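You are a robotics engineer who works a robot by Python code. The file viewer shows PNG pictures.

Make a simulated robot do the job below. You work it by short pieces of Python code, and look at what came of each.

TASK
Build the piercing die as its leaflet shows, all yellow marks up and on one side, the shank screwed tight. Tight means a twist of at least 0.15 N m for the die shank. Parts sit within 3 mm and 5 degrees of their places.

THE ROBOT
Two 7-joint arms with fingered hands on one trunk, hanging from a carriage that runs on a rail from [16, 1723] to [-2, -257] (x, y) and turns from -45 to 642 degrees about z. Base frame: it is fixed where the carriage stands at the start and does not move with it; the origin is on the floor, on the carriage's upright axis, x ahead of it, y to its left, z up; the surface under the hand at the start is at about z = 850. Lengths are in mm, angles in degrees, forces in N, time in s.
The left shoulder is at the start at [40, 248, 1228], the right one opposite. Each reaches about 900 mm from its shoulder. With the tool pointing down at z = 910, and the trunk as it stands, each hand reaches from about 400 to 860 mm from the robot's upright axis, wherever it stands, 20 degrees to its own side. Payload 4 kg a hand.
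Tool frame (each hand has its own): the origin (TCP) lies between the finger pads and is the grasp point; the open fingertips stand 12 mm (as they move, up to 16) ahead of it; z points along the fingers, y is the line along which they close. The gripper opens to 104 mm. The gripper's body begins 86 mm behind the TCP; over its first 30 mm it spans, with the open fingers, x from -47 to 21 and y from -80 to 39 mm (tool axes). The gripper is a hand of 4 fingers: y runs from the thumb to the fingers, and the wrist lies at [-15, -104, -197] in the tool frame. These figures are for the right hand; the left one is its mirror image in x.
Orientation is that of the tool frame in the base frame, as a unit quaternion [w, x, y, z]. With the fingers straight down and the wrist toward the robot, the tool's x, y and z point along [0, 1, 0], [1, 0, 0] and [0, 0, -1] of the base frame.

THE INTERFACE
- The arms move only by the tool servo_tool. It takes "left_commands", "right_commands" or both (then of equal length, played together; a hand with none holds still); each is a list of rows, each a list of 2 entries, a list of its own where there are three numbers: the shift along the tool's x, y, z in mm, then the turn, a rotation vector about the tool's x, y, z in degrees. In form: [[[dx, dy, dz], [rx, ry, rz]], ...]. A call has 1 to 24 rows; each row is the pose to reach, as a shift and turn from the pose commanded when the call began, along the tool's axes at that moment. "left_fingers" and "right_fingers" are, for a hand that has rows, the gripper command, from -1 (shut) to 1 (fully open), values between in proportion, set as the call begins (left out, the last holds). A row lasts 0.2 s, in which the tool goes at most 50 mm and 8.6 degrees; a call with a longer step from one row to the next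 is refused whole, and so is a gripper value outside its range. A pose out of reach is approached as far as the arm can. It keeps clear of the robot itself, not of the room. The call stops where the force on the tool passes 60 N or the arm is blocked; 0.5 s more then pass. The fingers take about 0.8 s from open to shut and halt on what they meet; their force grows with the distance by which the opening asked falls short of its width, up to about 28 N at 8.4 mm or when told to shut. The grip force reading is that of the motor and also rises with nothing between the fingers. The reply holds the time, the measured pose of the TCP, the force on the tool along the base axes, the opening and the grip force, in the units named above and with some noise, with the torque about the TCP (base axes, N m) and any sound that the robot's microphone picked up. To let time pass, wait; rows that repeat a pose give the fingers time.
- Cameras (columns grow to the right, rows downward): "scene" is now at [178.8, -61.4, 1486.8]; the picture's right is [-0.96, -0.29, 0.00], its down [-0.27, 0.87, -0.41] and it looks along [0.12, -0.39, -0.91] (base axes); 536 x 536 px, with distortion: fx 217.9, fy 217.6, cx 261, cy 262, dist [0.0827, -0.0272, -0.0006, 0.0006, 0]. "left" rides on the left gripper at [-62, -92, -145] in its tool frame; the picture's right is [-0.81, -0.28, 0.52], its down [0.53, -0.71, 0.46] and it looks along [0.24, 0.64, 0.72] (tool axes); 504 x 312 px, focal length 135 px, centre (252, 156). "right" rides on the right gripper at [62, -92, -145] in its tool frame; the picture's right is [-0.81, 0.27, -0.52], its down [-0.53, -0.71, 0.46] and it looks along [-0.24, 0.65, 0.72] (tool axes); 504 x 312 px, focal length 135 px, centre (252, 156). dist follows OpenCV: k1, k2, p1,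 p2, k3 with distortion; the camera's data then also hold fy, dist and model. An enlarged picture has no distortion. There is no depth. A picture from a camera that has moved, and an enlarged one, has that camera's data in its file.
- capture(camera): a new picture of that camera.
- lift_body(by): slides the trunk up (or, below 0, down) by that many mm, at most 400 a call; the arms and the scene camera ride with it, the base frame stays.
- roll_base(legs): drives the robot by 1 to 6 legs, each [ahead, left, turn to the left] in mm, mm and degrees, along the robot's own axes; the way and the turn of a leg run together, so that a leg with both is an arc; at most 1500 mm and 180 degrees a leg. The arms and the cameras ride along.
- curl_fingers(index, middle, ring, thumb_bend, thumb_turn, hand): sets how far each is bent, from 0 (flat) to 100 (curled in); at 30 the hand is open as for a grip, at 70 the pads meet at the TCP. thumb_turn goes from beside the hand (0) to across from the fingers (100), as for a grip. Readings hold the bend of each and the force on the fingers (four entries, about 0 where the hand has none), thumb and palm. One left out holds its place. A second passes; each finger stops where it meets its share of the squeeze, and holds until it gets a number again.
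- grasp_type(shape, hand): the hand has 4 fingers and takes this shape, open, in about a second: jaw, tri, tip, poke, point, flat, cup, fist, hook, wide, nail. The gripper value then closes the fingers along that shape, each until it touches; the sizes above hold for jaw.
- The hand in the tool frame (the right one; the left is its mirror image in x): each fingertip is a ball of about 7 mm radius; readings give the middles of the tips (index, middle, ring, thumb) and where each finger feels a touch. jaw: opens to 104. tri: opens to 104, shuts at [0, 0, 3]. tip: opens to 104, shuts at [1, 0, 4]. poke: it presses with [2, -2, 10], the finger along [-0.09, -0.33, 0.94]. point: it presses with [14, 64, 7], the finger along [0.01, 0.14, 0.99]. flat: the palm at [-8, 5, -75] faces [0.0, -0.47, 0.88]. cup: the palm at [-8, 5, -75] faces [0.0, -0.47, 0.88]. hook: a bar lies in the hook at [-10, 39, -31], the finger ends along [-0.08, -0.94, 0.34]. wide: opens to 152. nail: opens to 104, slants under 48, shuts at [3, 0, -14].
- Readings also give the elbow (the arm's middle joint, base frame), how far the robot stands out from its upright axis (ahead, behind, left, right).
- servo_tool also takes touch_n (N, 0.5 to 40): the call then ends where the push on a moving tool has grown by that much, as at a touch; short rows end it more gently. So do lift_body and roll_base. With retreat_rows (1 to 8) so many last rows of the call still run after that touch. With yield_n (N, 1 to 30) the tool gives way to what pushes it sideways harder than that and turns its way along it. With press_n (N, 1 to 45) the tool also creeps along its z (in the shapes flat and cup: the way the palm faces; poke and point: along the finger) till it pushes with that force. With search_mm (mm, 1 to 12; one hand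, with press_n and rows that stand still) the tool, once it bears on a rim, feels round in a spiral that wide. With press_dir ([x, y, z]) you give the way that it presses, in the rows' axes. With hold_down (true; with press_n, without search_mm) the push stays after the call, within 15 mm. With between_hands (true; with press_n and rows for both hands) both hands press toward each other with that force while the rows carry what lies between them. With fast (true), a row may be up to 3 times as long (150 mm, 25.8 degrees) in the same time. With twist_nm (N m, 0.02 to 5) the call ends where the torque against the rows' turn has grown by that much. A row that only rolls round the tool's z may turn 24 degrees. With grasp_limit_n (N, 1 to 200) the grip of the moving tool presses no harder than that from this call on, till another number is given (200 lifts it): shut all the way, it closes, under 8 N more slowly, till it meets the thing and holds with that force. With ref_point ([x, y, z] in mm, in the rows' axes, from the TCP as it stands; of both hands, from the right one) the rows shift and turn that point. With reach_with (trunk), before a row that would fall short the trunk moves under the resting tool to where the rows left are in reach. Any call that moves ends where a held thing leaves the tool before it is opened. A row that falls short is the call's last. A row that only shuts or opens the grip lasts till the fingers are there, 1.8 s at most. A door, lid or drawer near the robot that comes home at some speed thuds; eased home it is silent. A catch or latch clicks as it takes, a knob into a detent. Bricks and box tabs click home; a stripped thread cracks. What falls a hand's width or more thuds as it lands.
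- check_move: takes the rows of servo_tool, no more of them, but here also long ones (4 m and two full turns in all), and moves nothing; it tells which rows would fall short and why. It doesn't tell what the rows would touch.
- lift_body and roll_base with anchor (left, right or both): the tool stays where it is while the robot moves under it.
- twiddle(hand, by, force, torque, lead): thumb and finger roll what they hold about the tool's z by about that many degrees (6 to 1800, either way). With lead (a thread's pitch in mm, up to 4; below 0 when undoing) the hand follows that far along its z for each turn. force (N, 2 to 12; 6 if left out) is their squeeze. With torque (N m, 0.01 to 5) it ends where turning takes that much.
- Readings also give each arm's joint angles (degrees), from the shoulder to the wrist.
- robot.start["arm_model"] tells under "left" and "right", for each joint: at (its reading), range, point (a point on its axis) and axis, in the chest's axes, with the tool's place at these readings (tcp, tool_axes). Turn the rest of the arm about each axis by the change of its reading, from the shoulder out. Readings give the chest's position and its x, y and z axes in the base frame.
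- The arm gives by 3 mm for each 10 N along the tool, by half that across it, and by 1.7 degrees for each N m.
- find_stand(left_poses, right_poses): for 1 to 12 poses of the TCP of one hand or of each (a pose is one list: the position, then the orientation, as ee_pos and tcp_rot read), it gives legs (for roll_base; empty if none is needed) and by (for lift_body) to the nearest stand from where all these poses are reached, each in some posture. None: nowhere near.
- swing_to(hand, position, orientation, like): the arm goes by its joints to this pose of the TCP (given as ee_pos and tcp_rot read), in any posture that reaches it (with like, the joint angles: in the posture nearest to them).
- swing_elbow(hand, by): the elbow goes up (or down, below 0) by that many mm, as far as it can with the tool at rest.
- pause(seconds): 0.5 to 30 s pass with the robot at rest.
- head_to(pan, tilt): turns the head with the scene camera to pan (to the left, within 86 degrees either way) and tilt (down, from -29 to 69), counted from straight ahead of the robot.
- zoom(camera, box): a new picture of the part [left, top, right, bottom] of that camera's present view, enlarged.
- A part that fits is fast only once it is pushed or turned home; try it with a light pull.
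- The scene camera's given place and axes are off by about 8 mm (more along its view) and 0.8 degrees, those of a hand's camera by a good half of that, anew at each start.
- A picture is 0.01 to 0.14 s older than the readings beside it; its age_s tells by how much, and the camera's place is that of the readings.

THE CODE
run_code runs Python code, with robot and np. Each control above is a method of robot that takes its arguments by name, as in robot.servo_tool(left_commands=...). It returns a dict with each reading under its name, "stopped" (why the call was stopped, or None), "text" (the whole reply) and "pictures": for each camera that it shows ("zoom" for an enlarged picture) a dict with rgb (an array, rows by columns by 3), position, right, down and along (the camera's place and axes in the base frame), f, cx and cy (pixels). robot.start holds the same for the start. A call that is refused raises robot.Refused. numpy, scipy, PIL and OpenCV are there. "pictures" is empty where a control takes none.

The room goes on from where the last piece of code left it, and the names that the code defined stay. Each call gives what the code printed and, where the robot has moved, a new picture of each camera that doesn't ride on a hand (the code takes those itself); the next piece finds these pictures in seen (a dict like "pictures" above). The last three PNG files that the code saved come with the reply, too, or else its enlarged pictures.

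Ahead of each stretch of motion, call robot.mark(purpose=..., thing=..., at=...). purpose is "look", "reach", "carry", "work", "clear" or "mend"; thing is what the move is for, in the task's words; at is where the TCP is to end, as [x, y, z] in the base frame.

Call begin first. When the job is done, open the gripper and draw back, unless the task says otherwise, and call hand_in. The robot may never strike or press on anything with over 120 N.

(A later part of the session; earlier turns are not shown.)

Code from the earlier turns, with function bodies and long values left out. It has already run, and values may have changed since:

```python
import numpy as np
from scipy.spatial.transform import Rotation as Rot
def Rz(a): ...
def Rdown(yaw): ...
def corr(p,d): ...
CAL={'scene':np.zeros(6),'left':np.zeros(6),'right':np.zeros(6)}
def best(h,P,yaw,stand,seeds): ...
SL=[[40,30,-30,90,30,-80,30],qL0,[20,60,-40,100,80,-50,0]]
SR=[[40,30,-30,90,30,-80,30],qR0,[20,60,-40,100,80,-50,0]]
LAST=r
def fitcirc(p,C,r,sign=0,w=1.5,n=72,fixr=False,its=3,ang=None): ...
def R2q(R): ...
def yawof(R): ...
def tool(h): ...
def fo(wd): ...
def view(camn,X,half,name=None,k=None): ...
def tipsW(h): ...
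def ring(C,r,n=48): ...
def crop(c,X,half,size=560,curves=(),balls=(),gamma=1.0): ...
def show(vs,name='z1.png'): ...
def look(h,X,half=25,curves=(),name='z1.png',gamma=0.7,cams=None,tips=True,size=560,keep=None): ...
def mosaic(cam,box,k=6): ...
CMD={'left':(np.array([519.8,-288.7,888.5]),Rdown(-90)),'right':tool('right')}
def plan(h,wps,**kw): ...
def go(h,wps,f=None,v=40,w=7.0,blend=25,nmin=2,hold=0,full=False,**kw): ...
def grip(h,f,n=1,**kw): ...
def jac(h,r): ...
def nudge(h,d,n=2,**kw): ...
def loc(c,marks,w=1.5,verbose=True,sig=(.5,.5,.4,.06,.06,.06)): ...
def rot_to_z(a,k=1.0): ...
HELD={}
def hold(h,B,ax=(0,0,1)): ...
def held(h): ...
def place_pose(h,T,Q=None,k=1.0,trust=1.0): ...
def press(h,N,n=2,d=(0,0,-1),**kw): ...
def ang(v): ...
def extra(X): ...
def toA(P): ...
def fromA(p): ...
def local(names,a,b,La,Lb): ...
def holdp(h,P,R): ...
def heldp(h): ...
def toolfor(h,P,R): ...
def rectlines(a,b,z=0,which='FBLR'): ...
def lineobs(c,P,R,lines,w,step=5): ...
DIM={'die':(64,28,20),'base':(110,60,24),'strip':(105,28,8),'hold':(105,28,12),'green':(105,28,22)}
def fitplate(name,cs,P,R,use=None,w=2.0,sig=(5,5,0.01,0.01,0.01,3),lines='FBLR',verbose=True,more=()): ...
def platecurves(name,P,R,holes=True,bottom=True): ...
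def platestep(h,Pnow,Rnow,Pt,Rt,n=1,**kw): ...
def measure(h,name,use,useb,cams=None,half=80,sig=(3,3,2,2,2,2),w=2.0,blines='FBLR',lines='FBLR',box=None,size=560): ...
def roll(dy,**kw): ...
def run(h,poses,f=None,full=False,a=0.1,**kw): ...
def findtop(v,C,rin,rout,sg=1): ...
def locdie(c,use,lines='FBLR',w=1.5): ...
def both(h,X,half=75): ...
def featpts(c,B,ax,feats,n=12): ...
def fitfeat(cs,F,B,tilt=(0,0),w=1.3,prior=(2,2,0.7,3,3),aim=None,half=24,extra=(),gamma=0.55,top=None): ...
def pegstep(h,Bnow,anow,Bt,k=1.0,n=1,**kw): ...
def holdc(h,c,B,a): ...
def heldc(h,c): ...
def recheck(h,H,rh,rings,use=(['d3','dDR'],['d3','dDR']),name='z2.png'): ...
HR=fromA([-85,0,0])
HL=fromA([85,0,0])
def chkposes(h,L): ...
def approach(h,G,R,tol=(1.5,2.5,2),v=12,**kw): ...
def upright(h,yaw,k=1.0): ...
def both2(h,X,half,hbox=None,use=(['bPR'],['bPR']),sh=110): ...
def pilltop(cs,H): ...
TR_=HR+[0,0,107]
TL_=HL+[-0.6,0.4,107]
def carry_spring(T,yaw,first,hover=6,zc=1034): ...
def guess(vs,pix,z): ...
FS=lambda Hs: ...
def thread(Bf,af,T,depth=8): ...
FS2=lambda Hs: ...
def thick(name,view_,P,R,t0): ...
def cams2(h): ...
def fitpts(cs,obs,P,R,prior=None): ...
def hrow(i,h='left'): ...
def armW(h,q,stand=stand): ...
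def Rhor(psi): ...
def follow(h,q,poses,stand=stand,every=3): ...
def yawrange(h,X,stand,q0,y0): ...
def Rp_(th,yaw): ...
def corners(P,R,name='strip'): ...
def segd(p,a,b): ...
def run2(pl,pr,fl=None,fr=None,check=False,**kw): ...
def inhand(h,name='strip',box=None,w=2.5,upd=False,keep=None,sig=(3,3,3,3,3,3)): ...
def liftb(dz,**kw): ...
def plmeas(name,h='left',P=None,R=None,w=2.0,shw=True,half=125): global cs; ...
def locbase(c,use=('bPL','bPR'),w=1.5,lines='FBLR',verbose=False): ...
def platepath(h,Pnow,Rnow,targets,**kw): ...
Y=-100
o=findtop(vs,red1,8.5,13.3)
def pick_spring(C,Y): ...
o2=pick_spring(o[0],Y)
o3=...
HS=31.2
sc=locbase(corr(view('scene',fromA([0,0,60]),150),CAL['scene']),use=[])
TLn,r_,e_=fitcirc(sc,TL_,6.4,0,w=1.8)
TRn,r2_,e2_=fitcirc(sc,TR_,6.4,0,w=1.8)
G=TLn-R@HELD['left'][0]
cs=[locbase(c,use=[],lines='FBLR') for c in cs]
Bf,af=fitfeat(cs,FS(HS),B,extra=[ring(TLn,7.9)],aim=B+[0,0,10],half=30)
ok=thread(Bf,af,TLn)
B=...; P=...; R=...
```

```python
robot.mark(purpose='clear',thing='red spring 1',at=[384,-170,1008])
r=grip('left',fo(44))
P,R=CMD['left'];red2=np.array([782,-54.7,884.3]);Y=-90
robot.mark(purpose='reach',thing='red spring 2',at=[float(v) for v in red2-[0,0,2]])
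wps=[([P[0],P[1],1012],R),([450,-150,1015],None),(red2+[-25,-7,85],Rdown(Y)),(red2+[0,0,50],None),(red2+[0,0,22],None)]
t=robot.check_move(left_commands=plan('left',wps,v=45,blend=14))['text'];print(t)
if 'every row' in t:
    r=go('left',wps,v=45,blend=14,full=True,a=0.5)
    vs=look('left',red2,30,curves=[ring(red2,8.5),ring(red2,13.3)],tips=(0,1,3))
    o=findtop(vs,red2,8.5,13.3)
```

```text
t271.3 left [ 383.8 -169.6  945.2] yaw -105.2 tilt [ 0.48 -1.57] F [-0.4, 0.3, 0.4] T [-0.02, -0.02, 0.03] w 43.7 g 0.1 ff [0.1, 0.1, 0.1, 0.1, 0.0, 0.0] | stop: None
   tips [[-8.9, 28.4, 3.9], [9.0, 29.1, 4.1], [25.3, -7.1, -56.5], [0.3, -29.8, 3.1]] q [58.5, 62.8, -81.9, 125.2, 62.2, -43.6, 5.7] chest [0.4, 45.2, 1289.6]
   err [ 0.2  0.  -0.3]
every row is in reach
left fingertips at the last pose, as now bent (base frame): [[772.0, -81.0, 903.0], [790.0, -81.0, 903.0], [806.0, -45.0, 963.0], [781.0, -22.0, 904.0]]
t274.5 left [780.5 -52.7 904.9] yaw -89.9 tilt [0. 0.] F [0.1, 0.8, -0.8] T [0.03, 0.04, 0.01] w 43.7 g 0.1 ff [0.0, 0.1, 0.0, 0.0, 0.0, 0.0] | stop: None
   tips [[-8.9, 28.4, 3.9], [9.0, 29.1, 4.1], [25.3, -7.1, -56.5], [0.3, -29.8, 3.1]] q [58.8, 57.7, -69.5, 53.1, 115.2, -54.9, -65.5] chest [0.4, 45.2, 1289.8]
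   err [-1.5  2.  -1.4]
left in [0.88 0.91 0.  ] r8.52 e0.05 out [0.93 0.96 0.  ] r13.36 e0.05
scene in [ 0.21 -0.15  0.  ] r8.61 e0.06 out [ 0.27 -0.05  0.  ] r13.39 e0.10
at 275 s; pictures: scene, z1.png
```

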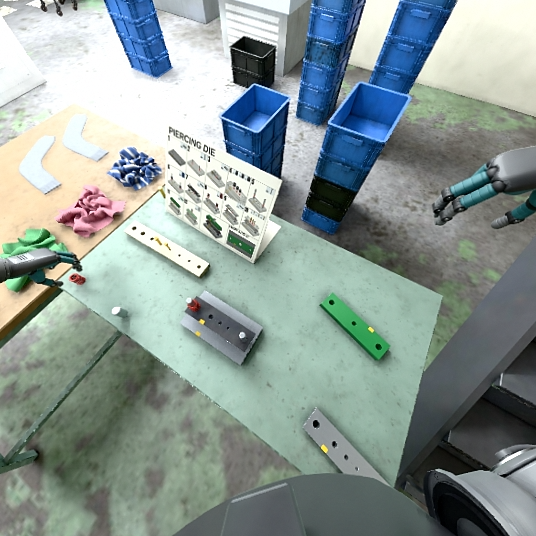

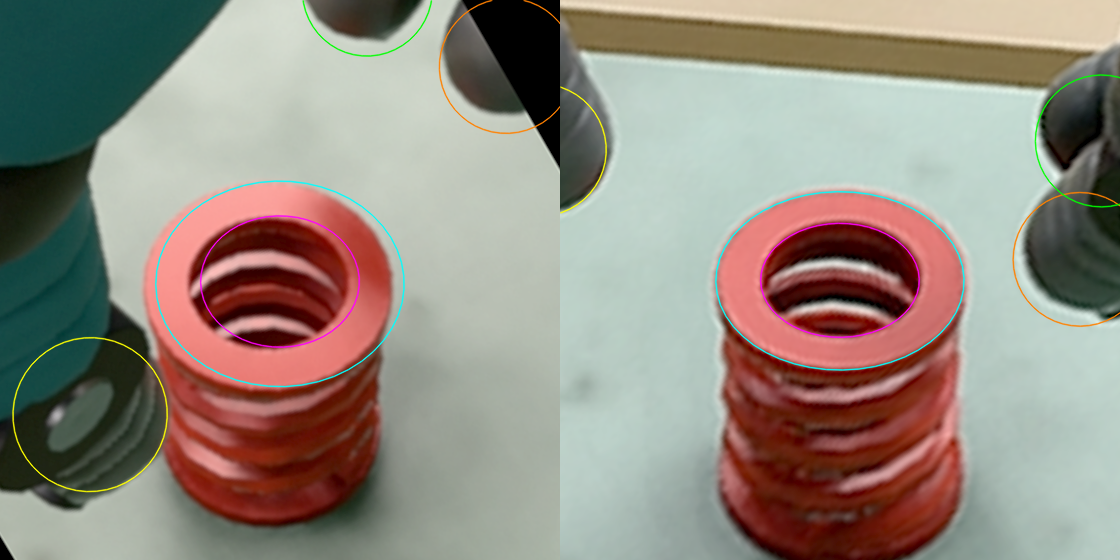

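```python
o2=pick_spring(o[0]-[0,0,0.8],Y)
if o2:
    C=o2[0]+[0,0,0.8];vs=look('left',C,30,curves=[ring(C,8.5),ring(C,13.3)],tips=(0,1,3),name='z2.png');o3=findtop(vs,C,8.5,13.3)
    P,R=tool('left');print('top in tool',R.T@(o3[0]-P))
    hold('left',o3[0]-[0,0,HS],np.array([0,0,1.]))
    sc=locbase(corr(view('scene',fromA([0,0,60]),150),CAL['scene']),use=[])
    TLn,r_,e_=fitcirc(sc,TLn,6.4,0,w=1.8);TRn,r2_,e2_=fitcirc(sc,TRn,6.4,0,w=1.8);print(TLn-HL,r_,e_,TRn-HR,r2_,e2_)
    P=CMD['left'][0];R=Rdown(-122);G=TRn-R@HELD['left'][0]
    wps=[(P+[0,0,45],None),([640,-95,1020],Rdown(-95)),([420,-140,1040],Rdown(-108)),([G[0]+12,G[1],1036],R),(G+[0,0,6],None)]
    t=robot.check_move(left_commands=plan('left',wps,v=45,blend=14))['text'];print(t)
    if 'every row' in t and LAST['left_grasp_force']>5:
        robot.mark(purpose='carry',thing='red spring 2 onto the right pillar',at=[float(v) for v in HR+[0,0,37.9+HS-1]])
        go('left',wps,v=45,w=7,blend=14,full=True,a=0.2)
        cs=both2('left',fromA([0,0,40]),60,hbox=[215,100,390,270],sh=135)
        cs=[locbase(c,use=[],lines='FBLR') for c in cs];print([c['dloc'] for c in cs])
        B,a=held('left');print(B-TRn)
        Bf,af=fitfeat(cs,FS2(HS),B,extra=[ring(TRn,7.9)],aim=B+[0,0,10],half=30)
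```

```text
t276.1 left [783.  -52.7 883.4] yaw -89.9 tilt [0. 0.] F [-1.2, 0.0, 0.7] T [0.01, -0.01, 0.01] w 43.7 g 0.1 ff [0.0, 0.0, 0.0, 0.0, 0.0, 0.0] | stop: None
   err [-0.48  1.59  1.14]
left in [ 0.23 -0.54  0.  ] r8.65 e0.05 out [ 0.23 -0.62  0.  ] r13.54 e0.05
scene in [-0.02 -0.97  0.  ] r8.63 e0.05 out [ 0.06 -0.86  0.  ] r13.42 e0.10
top in tool [ 0.1   1.63 -0.1 ]
t277.7 left [783.1 -52.5 883.4] yaw -89.9 tilt [0. 0.] F [0.2, 0.3, -0.2] T [0.03, 0.01, 0.02] w 22.2 g 11.8 ff [3.1, 3.6, 0.0, 0.1, 6.5, 0.0] | stop: None
   > left_touch: [[-6.0, 13.1, 3.8], [6.9, 12.8, 3.9], -, [1.1, -11.6, 1.9]]
   tips [[-8.7, 16.5, 4.3], [8.8, 18.2, 4.5], [24.7, -6.4, -57.8], [-0.4, -17.2, 1.8]] q [57.2, 54.7, -68.5, 48.3, 116.0, -54.7, -68.9] chest [0.4, 45.2, 1289.8]
   err [-0.28  1.47  0.91]
left in [0.29 0.35 0.  ] r8.56 e0.08 out [0.36 0.27 0.  ] r13.32 e0.10
scene in [-0.36 -0.31  0.  ] r8.61 e0.07 out [-0.33 -0.27  0.  ] r13.29 e0.09
top in tool [ 0.29  1.49 -0.9 ]
[ -0.29   0.33 107.  ] 6.698310459957353 0.05099995617966124 [ -0.67  -0.4  107.  ] 7.4227712679760804 0.1376956051361331
every row is in reach
left fingertips at the last pose, as now bent (base frame): [[197.0, -176.0, 1017.0], [212.0, -187.0, 1017.0], [239.0, -174.0, 1079.0], [223.0, -152.0, 1019.0]]
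t281.7 left [ 210.9 -165.2 1022.7] yaw -121.8 tilt [-0.09 -0.33] F [0.1, -0.4, -1.3] T [0.01, -0.03, -0.02] w 19.8 g 11.4 ff [4.3, 5.3, 0.1, 0.1, 9.3, 0.0] | stop: None
   > left_touch: [[-6.0, 12.0, 5.0], [7.3, 12.7, 4.0], -, [2.2, -10.7, 2.6]]
   tips [[-9.0, 15.6, 3.7], [9.0, 16.5, 4.5], [24.8, -3.7, -64.7], [1.1, -16.1, 2.8]] q [65.7, 46.4, -82.1, 139.9, 61.0, -60.3, 17.7] chest [-0.6, 45.9, 1288.2]
   err [-2.78  2.16  2.29]
[array([-0.36, -0.5 , -0.18]), array([ 0.19, -0.04, -0.8 ])]
[-2.82  1.99  8.3 ]
fit bottom [ 211.68 -166.21  992.03] tilt [-0.58 -1.33] moved [ 1.37  0.58 -0.38] n [34, 17] med 0.09
at 282 s; pictures: scene, z2.png, z1.png
```

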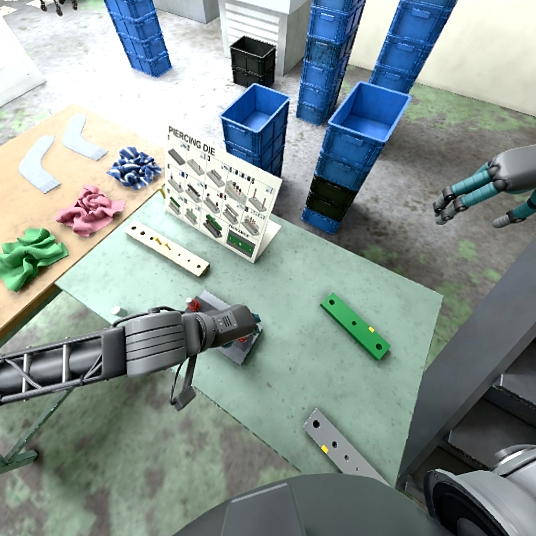

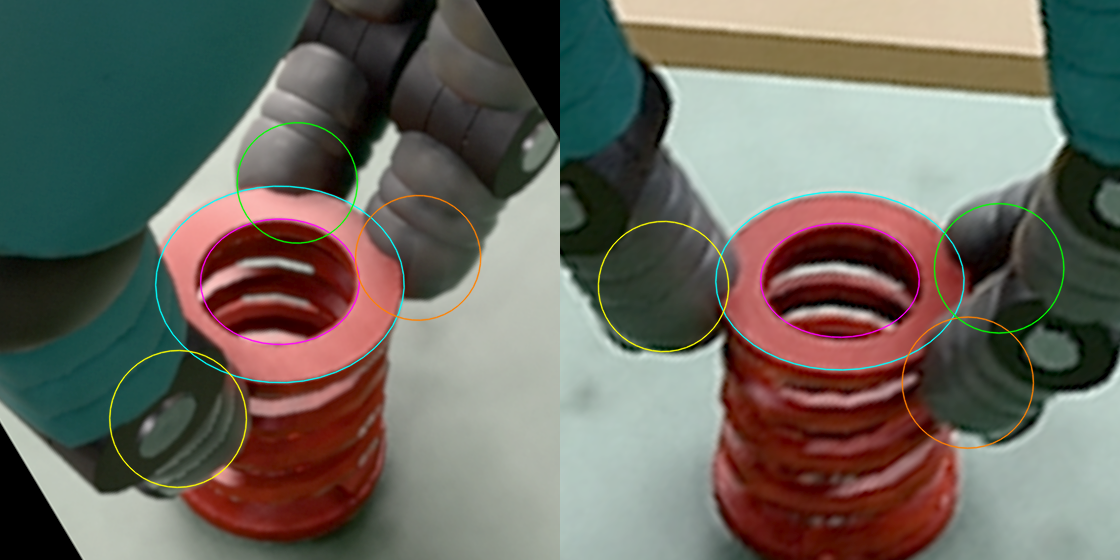

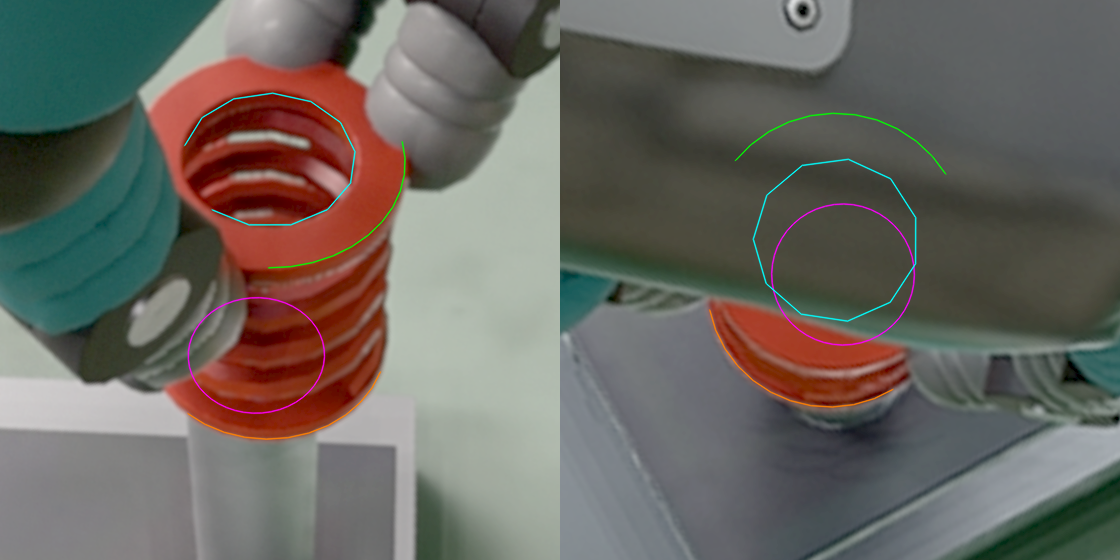

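```python
TRn=HR+[-0.9,-0.9,107]
ok=thread(Bf,af,TRn)
if ok:
    B,a=held('left');dz=B[2]-915.0+1.5;P,R=CMD['left'];dxy=(HR-B)[:2]*0.5
    n=int(np.ceil(dz/5))
    r=run('left',[(P+np.r_[dxy*(i+1)/n,-dz*(i+1)/n],R) for i in range(n)],touch_n=2.5,full=True)
    B,a=held('left');print(B-HR)
vs=look('left',HR+[0,0,55],35,curves=[ring(HR+[0,0,37.9],13.3),ring(HR+[0,0,37.9+HS],13.3)],tips=(0,1,3))
```

```text
t282.3 left [ 214.3 -167.5 1017.6] yaw -121.8 tilt [-0.28 -0.99] F [-0.2, 0.4, -1.1] T [-0.01, 0.01, 0.0] w 19.8 g 11.9 ff [4.3, 5.3, 0.1, 0.0, 9.3, 0.0] | stop: None
   err [-0.33  1.86  2.17]
left [-2.07 -0.41 -2.83]
t283.1 left [ 213.7 -168.9 1005.3] yaw -121.8 tilt [-0.28 -0.99] F [0.2, 0.4, -0.7] T [-0.04, 0.0, 0.01] w 19.8 g 12.1 ff [4.3, 5.3, 0.0, 0.0, 9.3, 0.0] | stop: None
   err [0.11 0.67 0.7 ]
[ 1.47 -0.99 -9.47]
t286.6 left [ 212.1 -167.4  945.4] yaw -121.8 tilt [-0.28 -0.99] F [-1.3, 0.0, 1.4] T [0.0, -0.03, 0.03] w 19.9 g 12.2 ff [5.5, 6.2, 0.1, 0.0, 10.7, 0.1] | stop: stopped in row 13 (left hand): the force on the tool changed by as much as was asked; the commanded pose now lies on the row's line, as far along as the tool got
   > left_touch: [[-5.4, 11.2, 3.1], [8.4, 12.8, 3.2], -, [2.5, -12.8, 2.9]]
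   > stopped in row 13 (left hand): the force on the tool changed by as much as was asked; the commanded pose now lies on the row's line, as far along as the tool got
   tips [[-7.6, 14.6, 2.5], [9.0, 16.5, 4.5], [24.8, -3.7, -64.7], [1.0, -17.1, 3.5]] q [57.7, 46.4, -88.8, 134.2, 49.3, -52.5, 14.8] chest [-0.1, 45.3, 1291.5]
   (resync, err [-1.2   1.22  1.94] )
[-1.03 -0.39 37.63]
at 287 s; pictures: scene, z1.png
```

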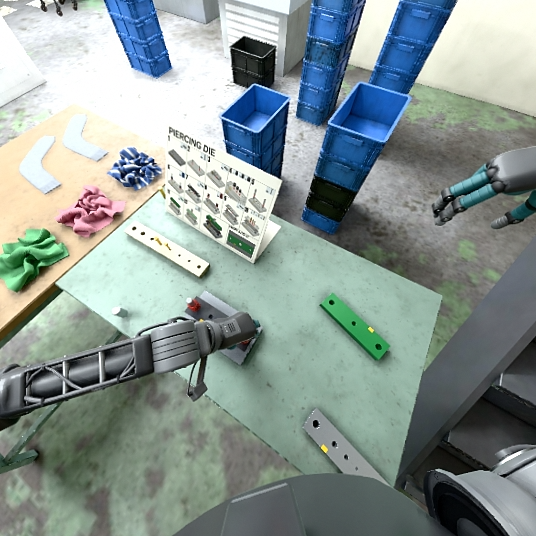

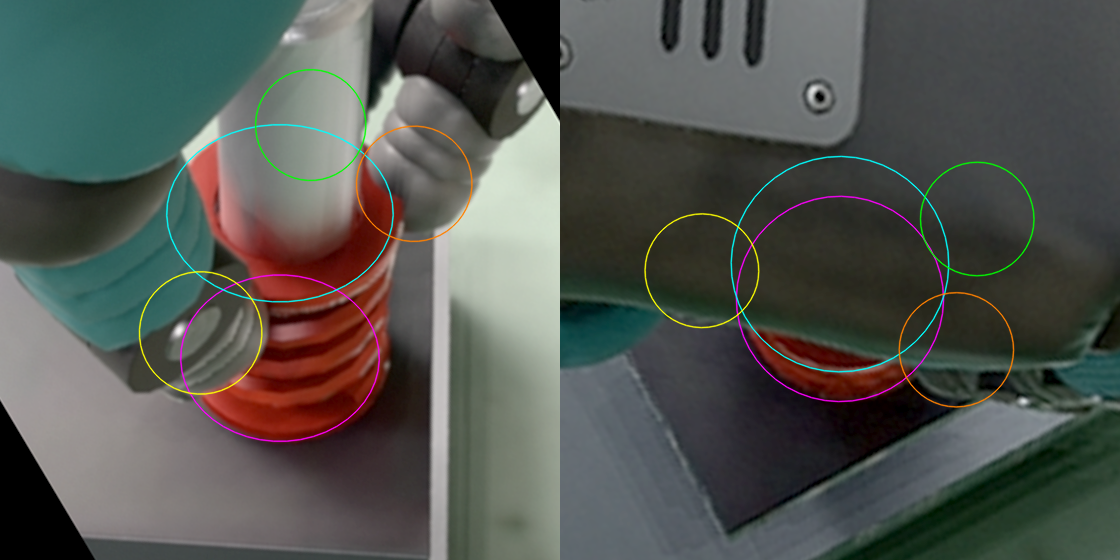

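```python
PH=np.array([-128.5,-79.9,865.2]);YH=-12.9
def pose7(P,R): return [float(v) for v in P]+[float(v) for v in R2q(R)]
Ls=[pose7(PH+[0,0,-2],Rdown(YH-90)),pose7(PH+[0,0,40],Rdown(YH-90)),pose7(fromA([0,0,125]),Rdown(-90.5)),pose7(fromA([0,0,80]),Rdown(-90.5))]
for k in ('left_poses','right_poses'):
    r=robot.find_stand(**{k:Ls});print(k,r['text'])
    r=robot.find_stand(**{k:Ls[:2]});print(k,'holder only',r['text'])
np.set_printoptions(precision=0,suppress=True,linewidth=200)
for h,S in (('left',SL),('right',SR)):
  for z in (1232,1290):
    for y in (45,100,150,200,250,300,350,400,450,500):
        s=(y,-46,z);o_=[]
        for P,yw in ((PH-[0,0,2],YH-90),(fromA([0,0,125]),-90.5),(fromA([0,0,80]),-90.5)):
            q,e=best(h,P,yw,s,S);o_.append((q,e))
        a=armW(h,o_[0][0],s)
        if o_[0][1]<40: print(h,z,y,[round(e) for q,e in o_],o_[0][0],'elbow',a[3],'wrist',a[5])
np.set_printoptions(precision=2,suppress=True,linewidth=200)
```

```text
left_poses legs: []
by: 100.0
left_poses holder only legs: []
by: 100.0
right_poses legs: [[-110.0, 109.0, 0.0]]
by: 100.0
right_poses holder only legs: []
by: 100.0
left 1232 45 [0, 15, 8] [   2.    1. -105.  122.  -25.  -94.   40.] elbow [189. 169. 907.] wrist [ -91.   19. 1060.]
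left 1232 100 [0, 0, 0] [   8.   -5. -101.  116.  -17.  -93.   41.] elbow [190. 174. 914.] wrist [ -91.   19. 1060.]
left 1232 150 [0, 0, 0] [ 13. -10. -97. 110. -11. -90.  41.] elbow [190. 185. 925.] wrist [ -91.   19. 1060.]
left 1232 200 [0, 0, 0] [ 18. -15. -94. 102.  -5. -87.  41.] elbow [188. 199. 941.] wrist [ -91.   19. 1060.]
left 1232 250 [30, 0, 0] [ 13. -18. -86.  94.  -8. -84.  32.] elbow [164. 254. 941.] wrist [ -79.   22. 1049.]
left 1290 45 [0, 5, 0] [  -5.    6. -100.  116.  -30.  -82.   39.] elbow [187. 215. 966.] wrist [ -91.   19. 1060.]
left 1290 100 [0, 0, 0] [  2.  -1. -98. 110. -22. -82.  39.] elbow [187. 215. 966.] wrist [ -91.   19. 1060.]
left 1290 150 [0, 0, 0] [  7.  -7. -96. 104. -15. -81.  40.] elbow [186. 220. 973.] wrist [ -91.   19. 1060.]
left 1290 200 [0, 0, 0] [ 12. -12. -94.  96. -10. -78.  40.] elbow [183. 229. 986.] wrist [ -91.   19. 1060.]
left 1290 250 [0, 0, 0] [ 17. -18. -91.  87.  -5. -75.  39.] elbow [ 177.  242. 1003.] wrist [ -91.   19. 1060.]
right 1232 45 [35, 0, 55] [ -61.   33.  -67.  139.  -80. -108.  120.] elbow [-431.  -87. 1083.] wrist [-114.   59. 1033.]
right 1232 450 [12, 0, 0] [-49.  44.  25. 139.  12. -83.  77.] elbow [-421.  195. 1065.] wrist [-118.   14. 1055.]
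right 1232 500 [0, 0, 0] [-47.  49.  27. 134.  17. -81.  77.] elbow [-418.  213. 1075.] wrist [-120.   25. 1060.]
right 1290 45 [1, 48, 26] [ -55.   39.  -64.  139.  -66. -106.  124.] elbow [-429. -130. 1124.] wrist [-120.   26. 1060.]
right 1290 100 [27, 35, 12] [-61.  37. -50. 139. -64. -97. 120.] elbow [-436.  -59. 1140.] wrist [-116.   46. 1036.]
right 1290 350 [33, 0, 0] [-52.  18.  10. 139. -16. -73.  70.] elbow [-378.  238. 1078.] wrist [-113.   10. 1032.]
right 1290 400 [6, 0, 0] [-57.  47.  13. 139.  -1. -78.  92.] elbow [-435.  150. 1146.] wrist [-119.   21. 1056.]
right 1290 450 [0, 0, 0] [-53.  51.  17. 134.   6. -76.  89.] elbow [-429.  172. 1147.] wrist [-120.   25. 1061.]
right 1290 500 [0, 0, 0] [-46.  53.  18. 127.  12. -74.  85.] elbow [-417.  199. 1138.] wrist [-120.   25. 1060.]
at 287 s; pictures: scene
```

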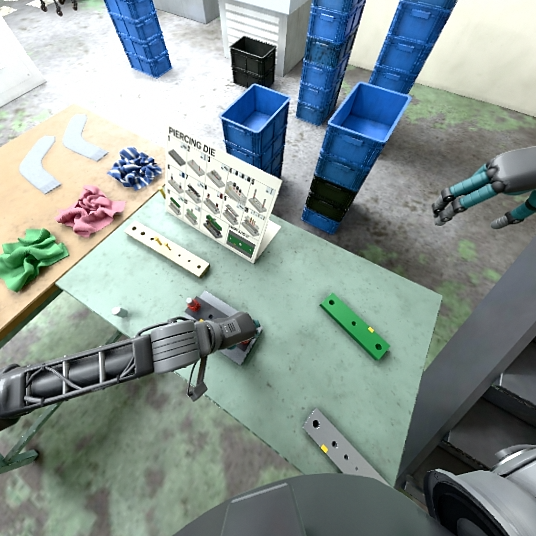

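```python
robot.mark(purpose='clear',thing='red spring 2',at=[212,-167,1045])
r=grip('left',fo(44))
P,R=CMD['left']
chkposes('left',[(P+[0,0,75],R),([60,-130,1010],-110),(PH+[0,0,60],YH-90),(PH+[0,0,-2],YH-90)])
r=liftb(100)
P,R=CMD['left']
chkposes('left',[([60,-130,1010],-110),(PH+[0,0,60],YH-90),(PH+[0,0,-2],YH-90),(PH+[0,0,15],YH-90),([60,-130,900],-97),(fromA([-130,0,135]),-90.5),(fromA([0,0,135]),-90.5),(fromA([0,0,78]),-90.5)])
sc=corr(view('scene',PH,130),CAL['scene'])
show([crop(sc,PH,130,size=800,curves=platecurves('hold',PH,Rz(YH))),crop(corr(view('scene',fromA([0,0,60]),130),CAL['scene']),fromA([0,0,60]),130,size=800)])
```

```text
t287.9 left [ 213.5 -169.6  945.2] yaw -121.8 tilt [-0.28 -0.99] F [-0.5, -0.6, -0.9] T [-0.01, 0.01, -0.01] w 44.4 g 0.1 ff [0.0, 0.0, 0.1, 0.0, 0.1, 0.1] | stop: None
   tips [[-8.1, 28.8, 4.1], [8.6, 29.3, 3.8], [25.2, -7.3, -55.4], [0.0, -30.0, 2.5]] q [57.7, 46.4, -88.7, 134.0, 49.4, -52.4, 14.7] chest [-0.1, 45.3, 1291.5]
   err [ 1.4 -2.2 -0.2]
left hand would fall short: row 2, 3, 4 (row 2: joint 4 at its end (1 is at the shoulder); short by 98.0 mm and 8.0 degrees; another posture of the arm reaches the last pose; with reach_with the robot looks for a place from which the rows are in reach)
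left fingertips at the last pose, as now bent (base frame): [[-141.0, -107.0, 859.0], [-124.0, -110.0, 859.0], [-100.0, -79.0, 919.0], [-120.0, -51.0, 860.0]]
t289.7 left [ 213.1 -166.9 1044.3] yaw -121.8 tilt [-0.28 -0.99] F [0.3, 0.6, 0.4] T [0.01, 0.01, 0.0] w 44.9 g 0.1 ff [0.1, 0.1, 0.0, 0.0, 0.1, 0.0] | stop: None
   tips [[-8.1, 28.8, 4.1], [8.6, 29.3, 3.8], [25.1, -7.2, -55.4], [0.0, -30.0, 2.5]] q [57.3, 46.4, -88.6, 133.9, 49.3, -52.4, 14.5] chest [0.6, 45.6, 1391.4]
every row is in reach
left fingertips at the last pose, as now bent (base frame): [[291.0, -200.0, 952.0], [308.0, -200.0, 952.0], [325.0, -164.0, 1010.0], [300.0, -141.0, 952.0]]
at 290 s; pictures: scene, z1.png
```

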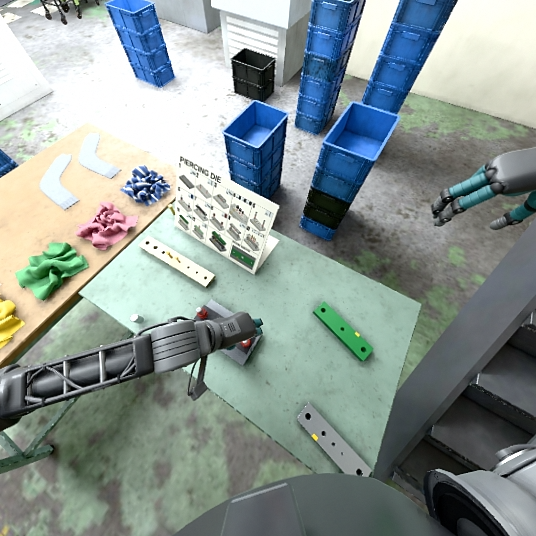

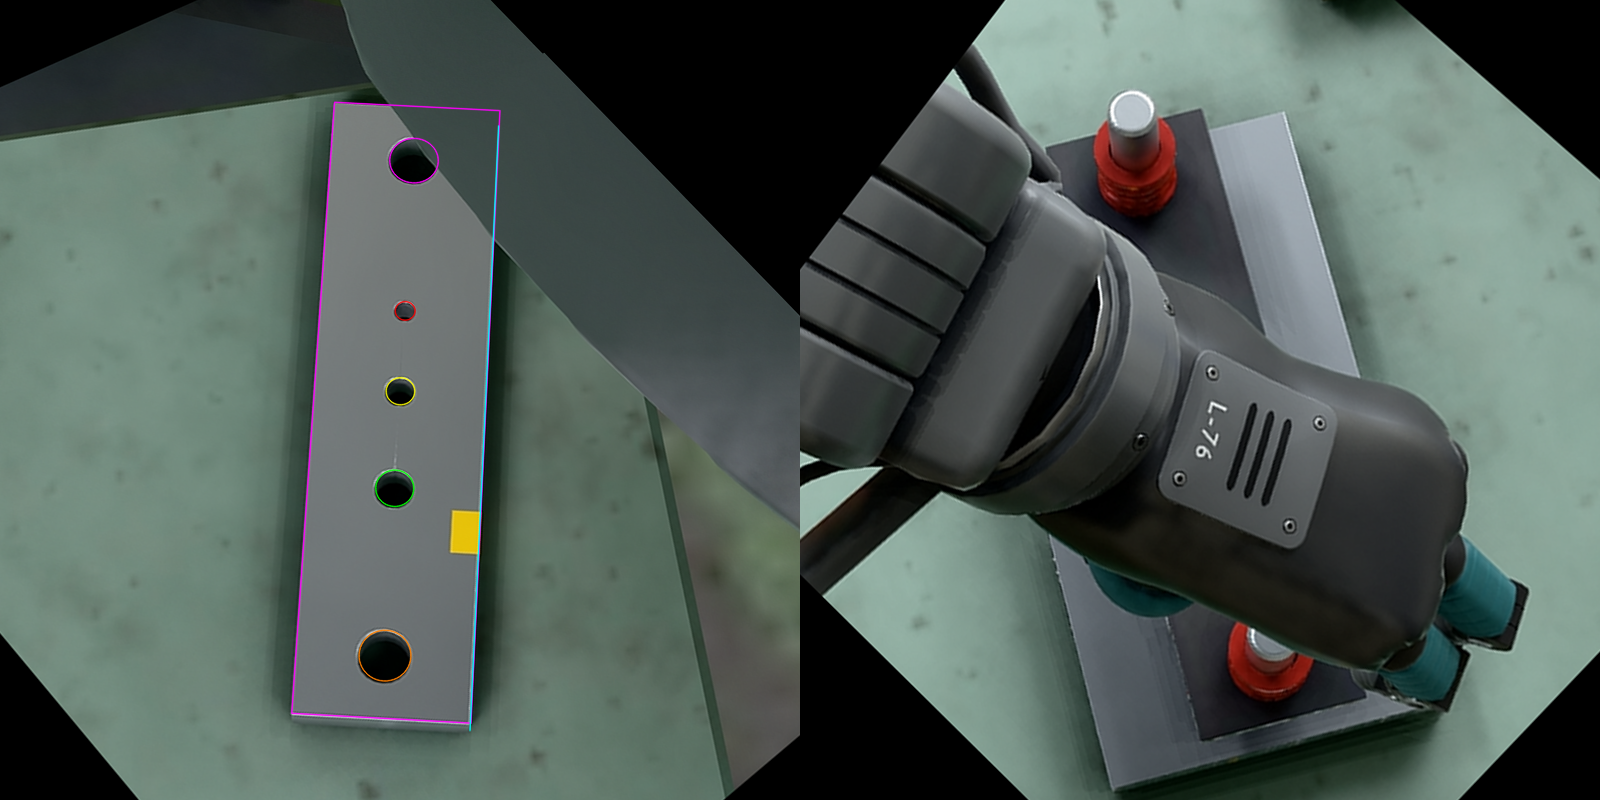

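```python
RH=Rz(YH);Rg=Rdown(YH-90)
robot.mark(purpose='reach',thing='punch holder plate',at=[float(v) for v in PH-[0,0,1]])
r=go('left',[([60,-128,1010],Rdown(-110)),(PH+[12,-4,70],Rg),(PH+[0,0,40],None),(PH+[0,0,17],None)],f=fo(65),v=45,blend=18,full=True,a=0.3)
BLh=[(np.array([-105,28,-12.]),np.array([105,28,-12.]))]
cs=[corr(mosaic('left',[150,60,450,305],k=4),CAL['left']),corr(view('scene',PH,130),CAL['scene'])]
P1,R1=fitplate('hold',cs[:1],PH,RH,sig=(3,3,1.5,.3,.3,2),lines='FBLR',w=2.5,more=BLh)
P1,R1=fitplate('hold',cs[:1],P1,R1,sig=(3,3,1.5,.3,.3,2),lines='FBLR',w=1.5,more=BLh)
T=tipsW('left');print('tips in plate frame',(T[[0,1,3]]-P1)@R1)
show([crop(c,PH,110,size=900,curves=platecurves('hold',P1,R1),balls=T[[0,1,3]],gamma=0.7) for c in cs])
```

```text
t292.4 left [-126.8  -80.9  881.3] yaw -103.1 tilt [-0.01 -0.11] F [-0.6, 0.3, -0.6] T [0.01, -0.02, 0.0] w 62.9 g 0.1 ff [0.1, 0.0, 0.1, 0.0, 0.0, 0.0] | stop: None
   tips [[-7.5, 39.6, 3.2], [8.8, 40.0, 3.8], [25.1, -7.2, -55.4], [0.2, -39.5, 3.2]] q [15.9, 2.2, -115.8, 104.8, -19.2, -77.5, 62.6] chest [0.0, 46.0, 1389.9]
   err [ 1.7 -1.  -0.9]
hold [-127.95  -79.58  865.25] A [-427.62   85.43  -11.86] yaw -12.42 tilt [ 0.07 -0.27] used ['lhPL', 'lh1', 'lh2', 'lh3', 'lhPR'] holeres 0.32 edges [109] med 0.06
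hold [-127.94  -79.56  865.29] A [-427.61   85.44  -11.82] yaw -12.43 tilt [ 0.08 -0.35] used ['lhPL', 'lh1', 'lh2', 'lh3', 'lhPR'] holeres 0.33 edges [110] med 0.05
tips in plate frame [[ -6.19 -40.57  13.1 ]
 [ 10.11 -41.    12.55]
 [  1.66  38.52  12.52]]
at 292 s; pictures: scene, z1.png
```

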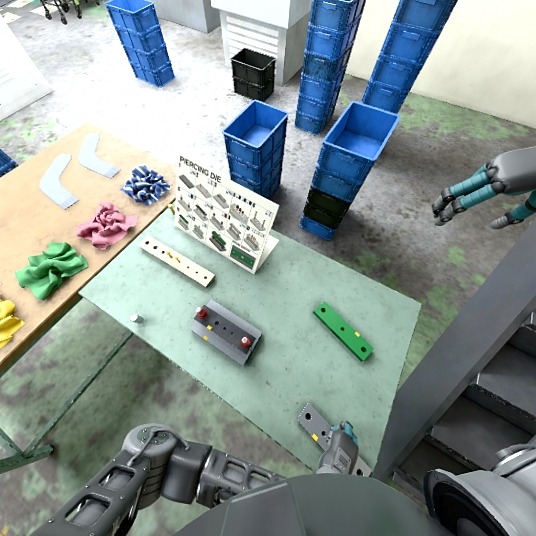

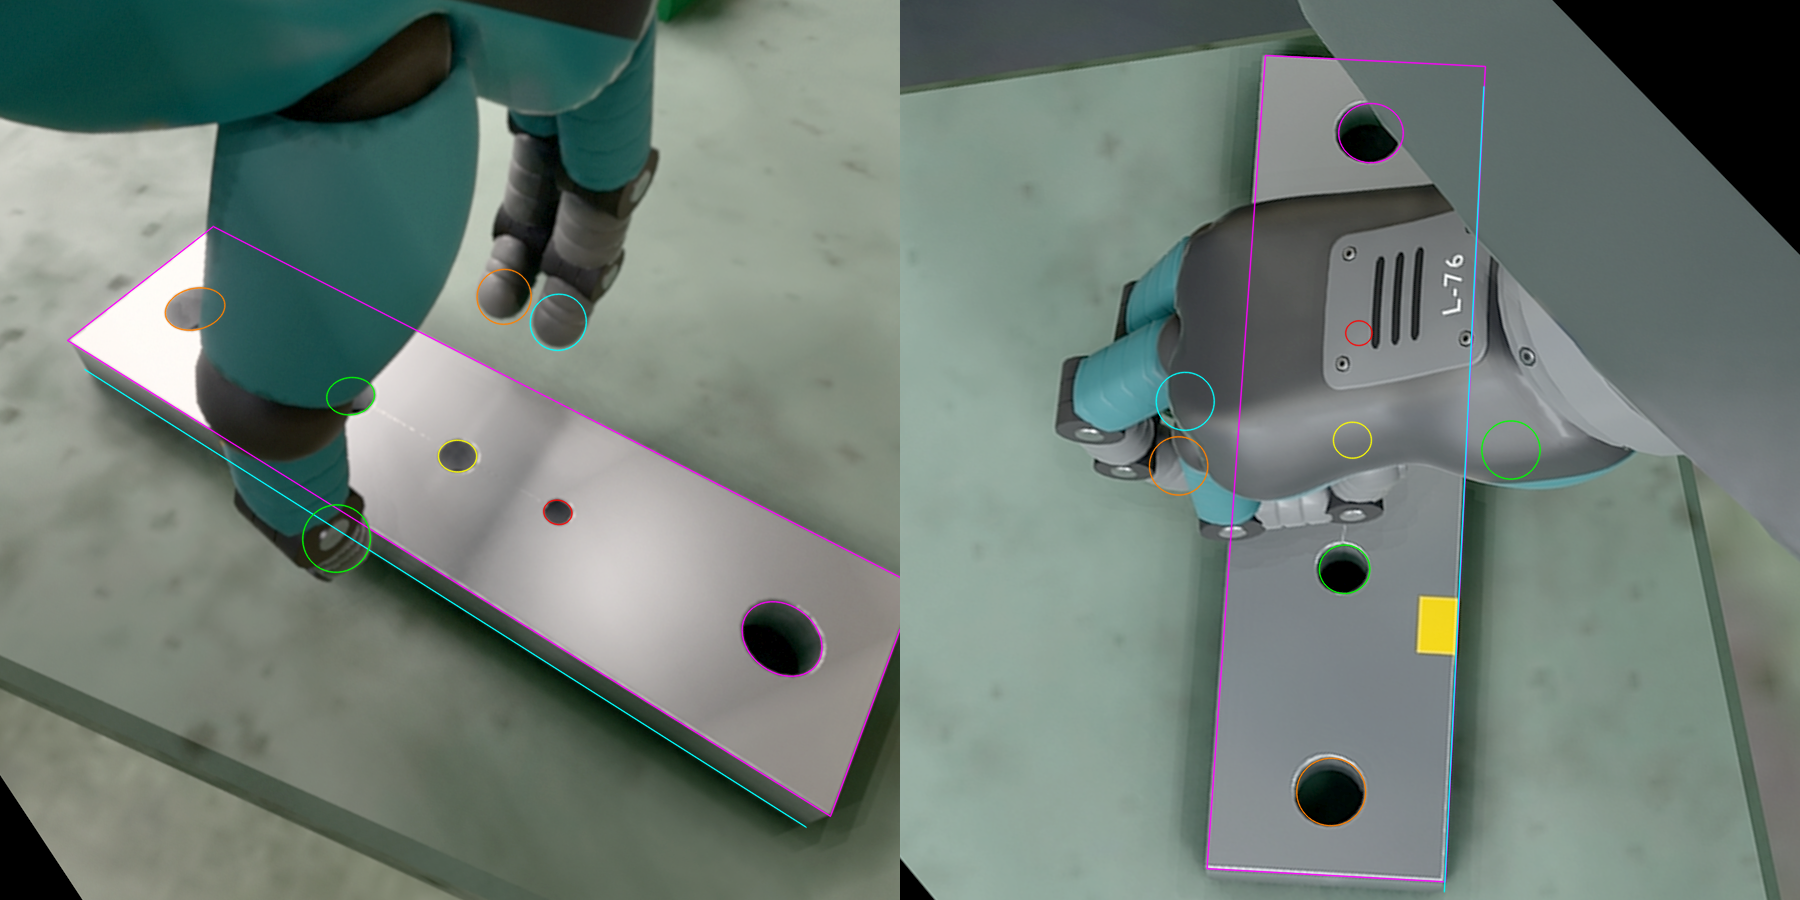

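```python
Rg=R1@np.diag([1,-1,-1.]);Rg=Rdown(yawof(Rg))@Rot.from_euler('x',0.4,degrees=True).as_matrix();print('finger side dz per 70mm',(Rg@[0,70,0])[2])
off=CMD['left'][0]-tool('left')[0]
G=P1+R1@[0.1,-0.2,-5.0]+off*[0.8,0.8,0]
r=go('left',[(G+[0,0,8],Rg),(G,Rg)],f=fo(64),v=5,touch_n=9,full=True,blend=2,a=0)
cs=[corr(mosaic('left',[150,60,450,305],k=4),CAL['left'])]
P2_,R2_=fitplate('hold',cs[:1],P1,R1,sig=(3,3,1.5,.3,.3,2),lines='FBLR',w=2,more=BLh)
T=tipsW('left');print('tips in plate frame',(T[[0,1,3]]-P2_)@R2_)
```

```text
finger side dz per 70mm -0.4886882208573086
t294.2 left [-128.8  -80.7  862.1] yaw -103.1 tilt [-0.46  0.05] F [-0.3, -0.2, 0.7] T [-0.07, 0.0, -0.01] w 62.7 g 0.0 ff [0.1, 1.3, 0.1, 0.0, 0.0, 0.0] | stop: None
   > left_touch: [-, [12.4, 37.9, 12.1], -, -]
   tips [[-7.5, 39.6, 3.2], [9.1, 37.8, 3.8], [25.1, -7.2, -55.4], [0.2, -39.5, 3.2]] q [13.0, 3.2, -114.0, 101.4, -21.2, -73.6, 61.7] chest [0.0, 45.9, 1390.1]
   err [ 0.05 -1.51  1.81]
hold [-127.5   -79.92  866.18] A [-427.17   85.09  -10.93] yaw -12.47 tilt [0.23 0.01] used ['lhPL', 'lh2', 'lh3', 'lhPR'] holeres 0.30 edges [114] med 0.08
tips in plate frame [[ -8.63 -40.64  -7.26]
 [  7.97 -38.86  -7.93]
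 [ -0.84  38.45  -7.29]]
at 294 s; pictures: scene, 1602_zoom.png, 1603_zoom.png, 1604_zoom.png
```

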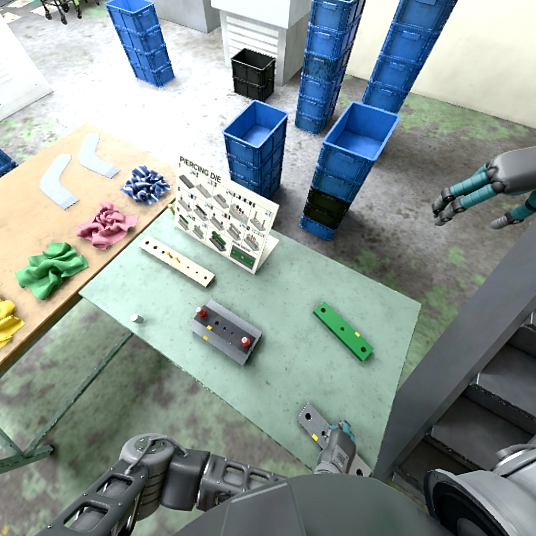

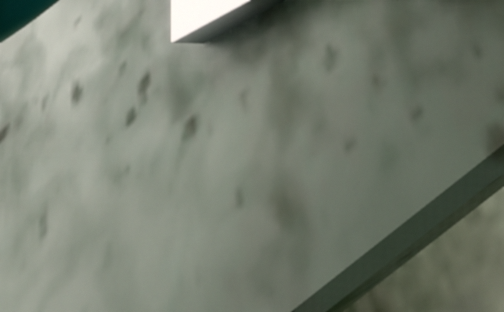

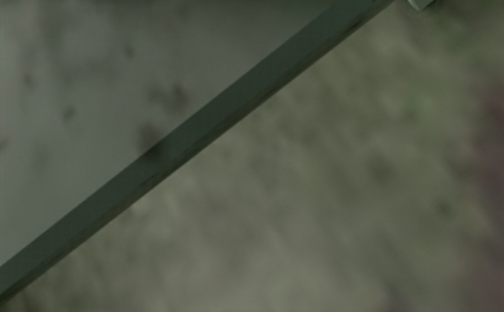

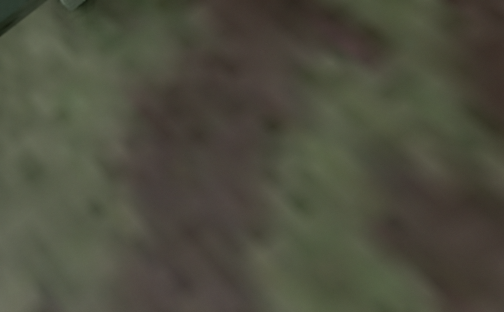

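```python
P,R=CMD['left'];Rn_=R@Rot.from_euler('x',-0.6,degrees=True).as_matrix()
r=run('left',[(P+[0.2,0.6,-1.5],Rn_),(P+[0.2,0.6,-3.0],Rn_)],touch_n=11,full=True,a=0)
cs=[corr(mosaic('left',[150,60,450,305],k=4),CAL['left'])]
P2_,R2_=fitplate('hold',cs[:1],P1,R1,sig=(3,3,1.5,.3,.3,2),lines='FBLR',w=2,more=BLh)
T=tipsW('left');print('tips in plate frame',(T[[0,1,3]]-P2_)@R2_);Pt,Rt=tool('left');print('plate in tool',Rt.T@(P2_-Pt))
c=corr(view('left',PH,60),CAL['left'])
show([crop(c,X,22,size=700,curves=platecurves('hold',P2_,R2_),balls=T[[0,1,3]],gamma=0.6) for X in (T[3],(T[0]+T[1])/2)])
```

```text
t294.9 left [-128.5  -79.1  861.6] yaw -103.2 tilt [-0.15 -0.33] F [1.1, -0.4, 5.6] T [0.02, -0.05, 0.02] w 63.2 g 0.1 ff [0.0, 1.9, 0.0, 0.1, 3.3, 0.0] | stop: None
   > left_touch: [-, [12.2, 38.7, 11.8], -, [-4.0, -45.1, 10.6]]
   tips [[-7.5, 39.6, 3.2], [9.1, 39.2, 4.1], [25.1, -7.2, -55.4], [0.2, -39.5, 3.2]] q [12.9, 3.3, -114.3, 101.3, -22.0, -73.6, 62.0] chest [0.0, 45.9, 1390.2]
   err [ 0.15 -0.51  4.31]
hold [-127.56  -79.3   866.23] A [-427.23   85.71  -10.88] yaw -12.56 tilt [ 0.19 -0.09] used ['lhPL', 'lh2', 'lh3', 'lhPR'] holeres 0.27 edges [111] med 0.08
tips in plate frame [[ -8.5  -39.63  -7.58]
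 [  8.11 -39.26  -8.44]
 [ -0.67  39.45  -8.11]]
plate in tool [ 0.95  0.01 -4.63]
at 295 s; pictures: scene, z1.png
```

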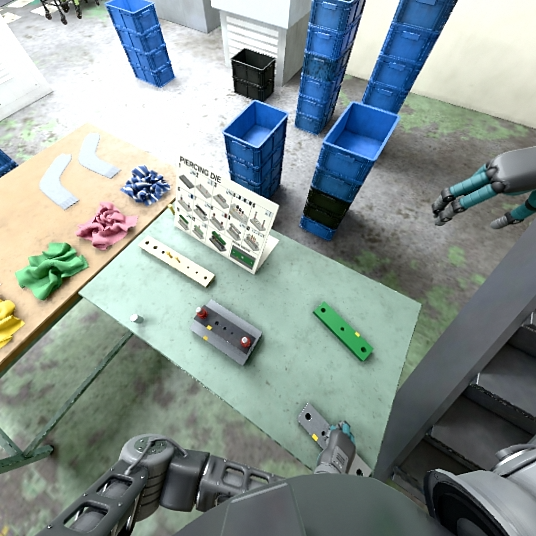

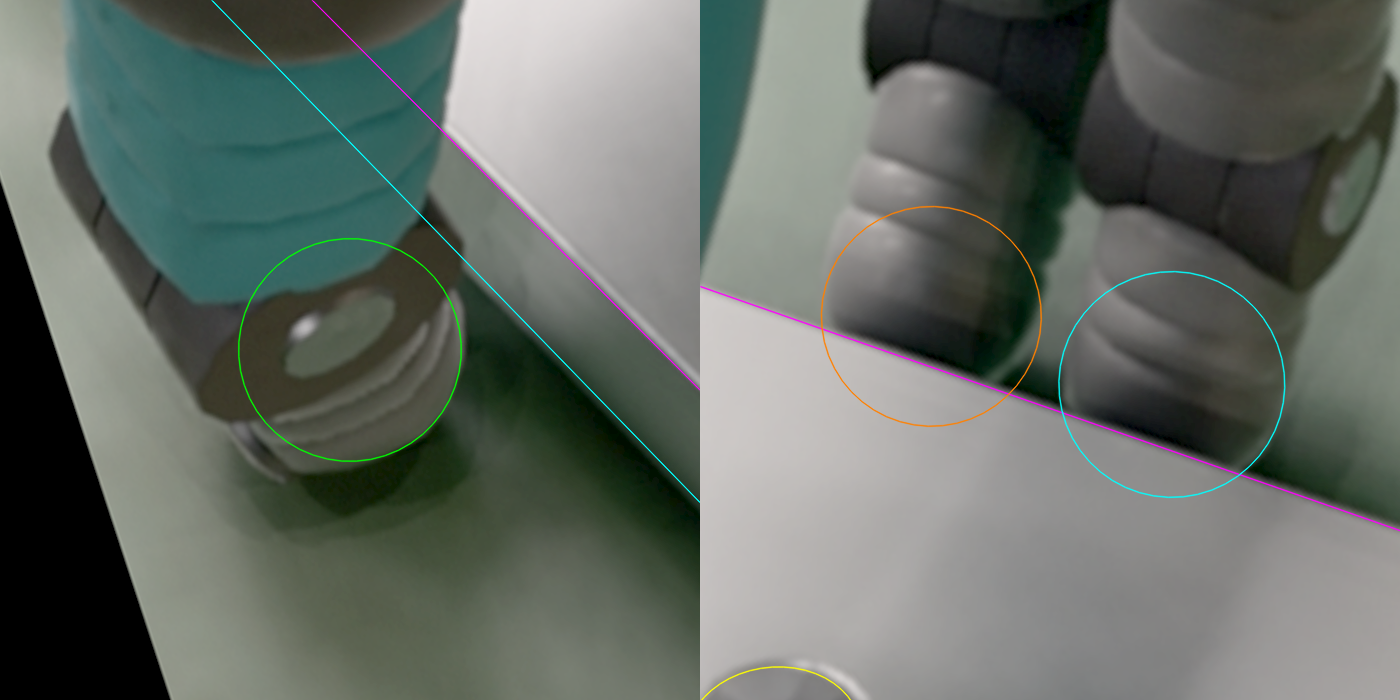

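```python
DIM['hold']=(105,28,16);BLh=[(np.array([-105,28,-16.]),np.array([105,28,-16.]))]
r=grip('left',-1,grasp_limit_n=200)
def relmeas(name,P,R,h='left',w=2,more=(),shw=False,box=None):
    c=corr(mosaic(h,box or ([150,60,450,305] if h=='left' else [54,60,354,305]),k=4),CAL[h])
    Pn,Rn=fitplate(name,[c],P,R,sig=(3,3,3,2,2,2),lines='FBLR',w=w,more=more)
    Pt,Rt=tool(h);T=tipsW(h)
    print('  t',LAST['time'],'in tool',Rt.T@(Pn-Pt),'rot',np.degrees(Rot.from_matrix(Rt.T@Rn@np.diag([1,-1,-1.])).as_rotvec()),'tips',((T[[0,1,3]]-Pn)@Rn).ravel())
    holdp(h,Pn,Rn)
    if shw: show([crop(c,Pn,115,size=900,curves=platecurves(name,Pn,Rn),balls=T[[0,1,3]],gamma=0.7),crop(c,Pn+Rn@[-25,28,-8],25,size=900,curves=platecurves(name,Pn,Rn),gamma=0.6)])
    return Pn,Rn
P3_,R3_=relmeas('hold',P2_,R2_)
if LAST['left_grasp_force']>24 and min(LAST['left_finger forces'][k] for k in (0,1,4))>8:
    robot.mark(purpose='carry',thing='punch holder plate onto the two pillars',at=[float(v) for v in fromA([0,0,80])])
    P,R=CMD['left']
    r=run('left',[(P+[0,0,z],R) for z in (3,7,12,17,20)],full=True,a=0)
    P4_,R4_=relmeas('hold',*heldp('left'),w=3,shw=True)
```

```text
t295.7 left [-129.   -79.5  861.9] yaw -103.2 tilt [-0.27 -0.32] F [0.6, 0.3, 6.0] T [-0.04, 0.03, 0.01] w 54.7 g 0.9 ff [3.7, 1.7, 0.0, 0.0, 2.3, 0.0] | stop: None
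   > left_touch: [[-11.5, 34.3, 11.1], [9.4, 29.5, 5.1], -, [-2.9, -37.2, 10.5]]
   tips [[-8.2, 34.6, 4.4], [9.8, 34.3, 4.4], [25.1, -7.2, -55.4], [0.0, -35.1, 2.4]] q [12.9, 3.3, -114.3, 101.3, -21.9, -73.6, 61.9] chest [0.0, 45.9, 1390.1]
   err [-0.35 -0.91  4.61]
hold [-127.54  -79.42  866.08] A [-427.21   85.58  -11.03] yaw -12.51 tilt [0.2  0.06] used ['lhPL', 'lh2', 'lh3', 'lhPR'] holeres 0.17 edges [81] med 0.04
  t 295.7 in tool [ 1.39 -0.38 -4.19] rot [ 0.26  0.01 -0.14] tips [ -9.68 -35.    -8.42   8.32 -34.74  -8.43  -1.31  34.69  -6.75]
at 296 s; pictures: scene, 1637_zoom.png, 1638_zoom.png, 1639_zoom.png
```

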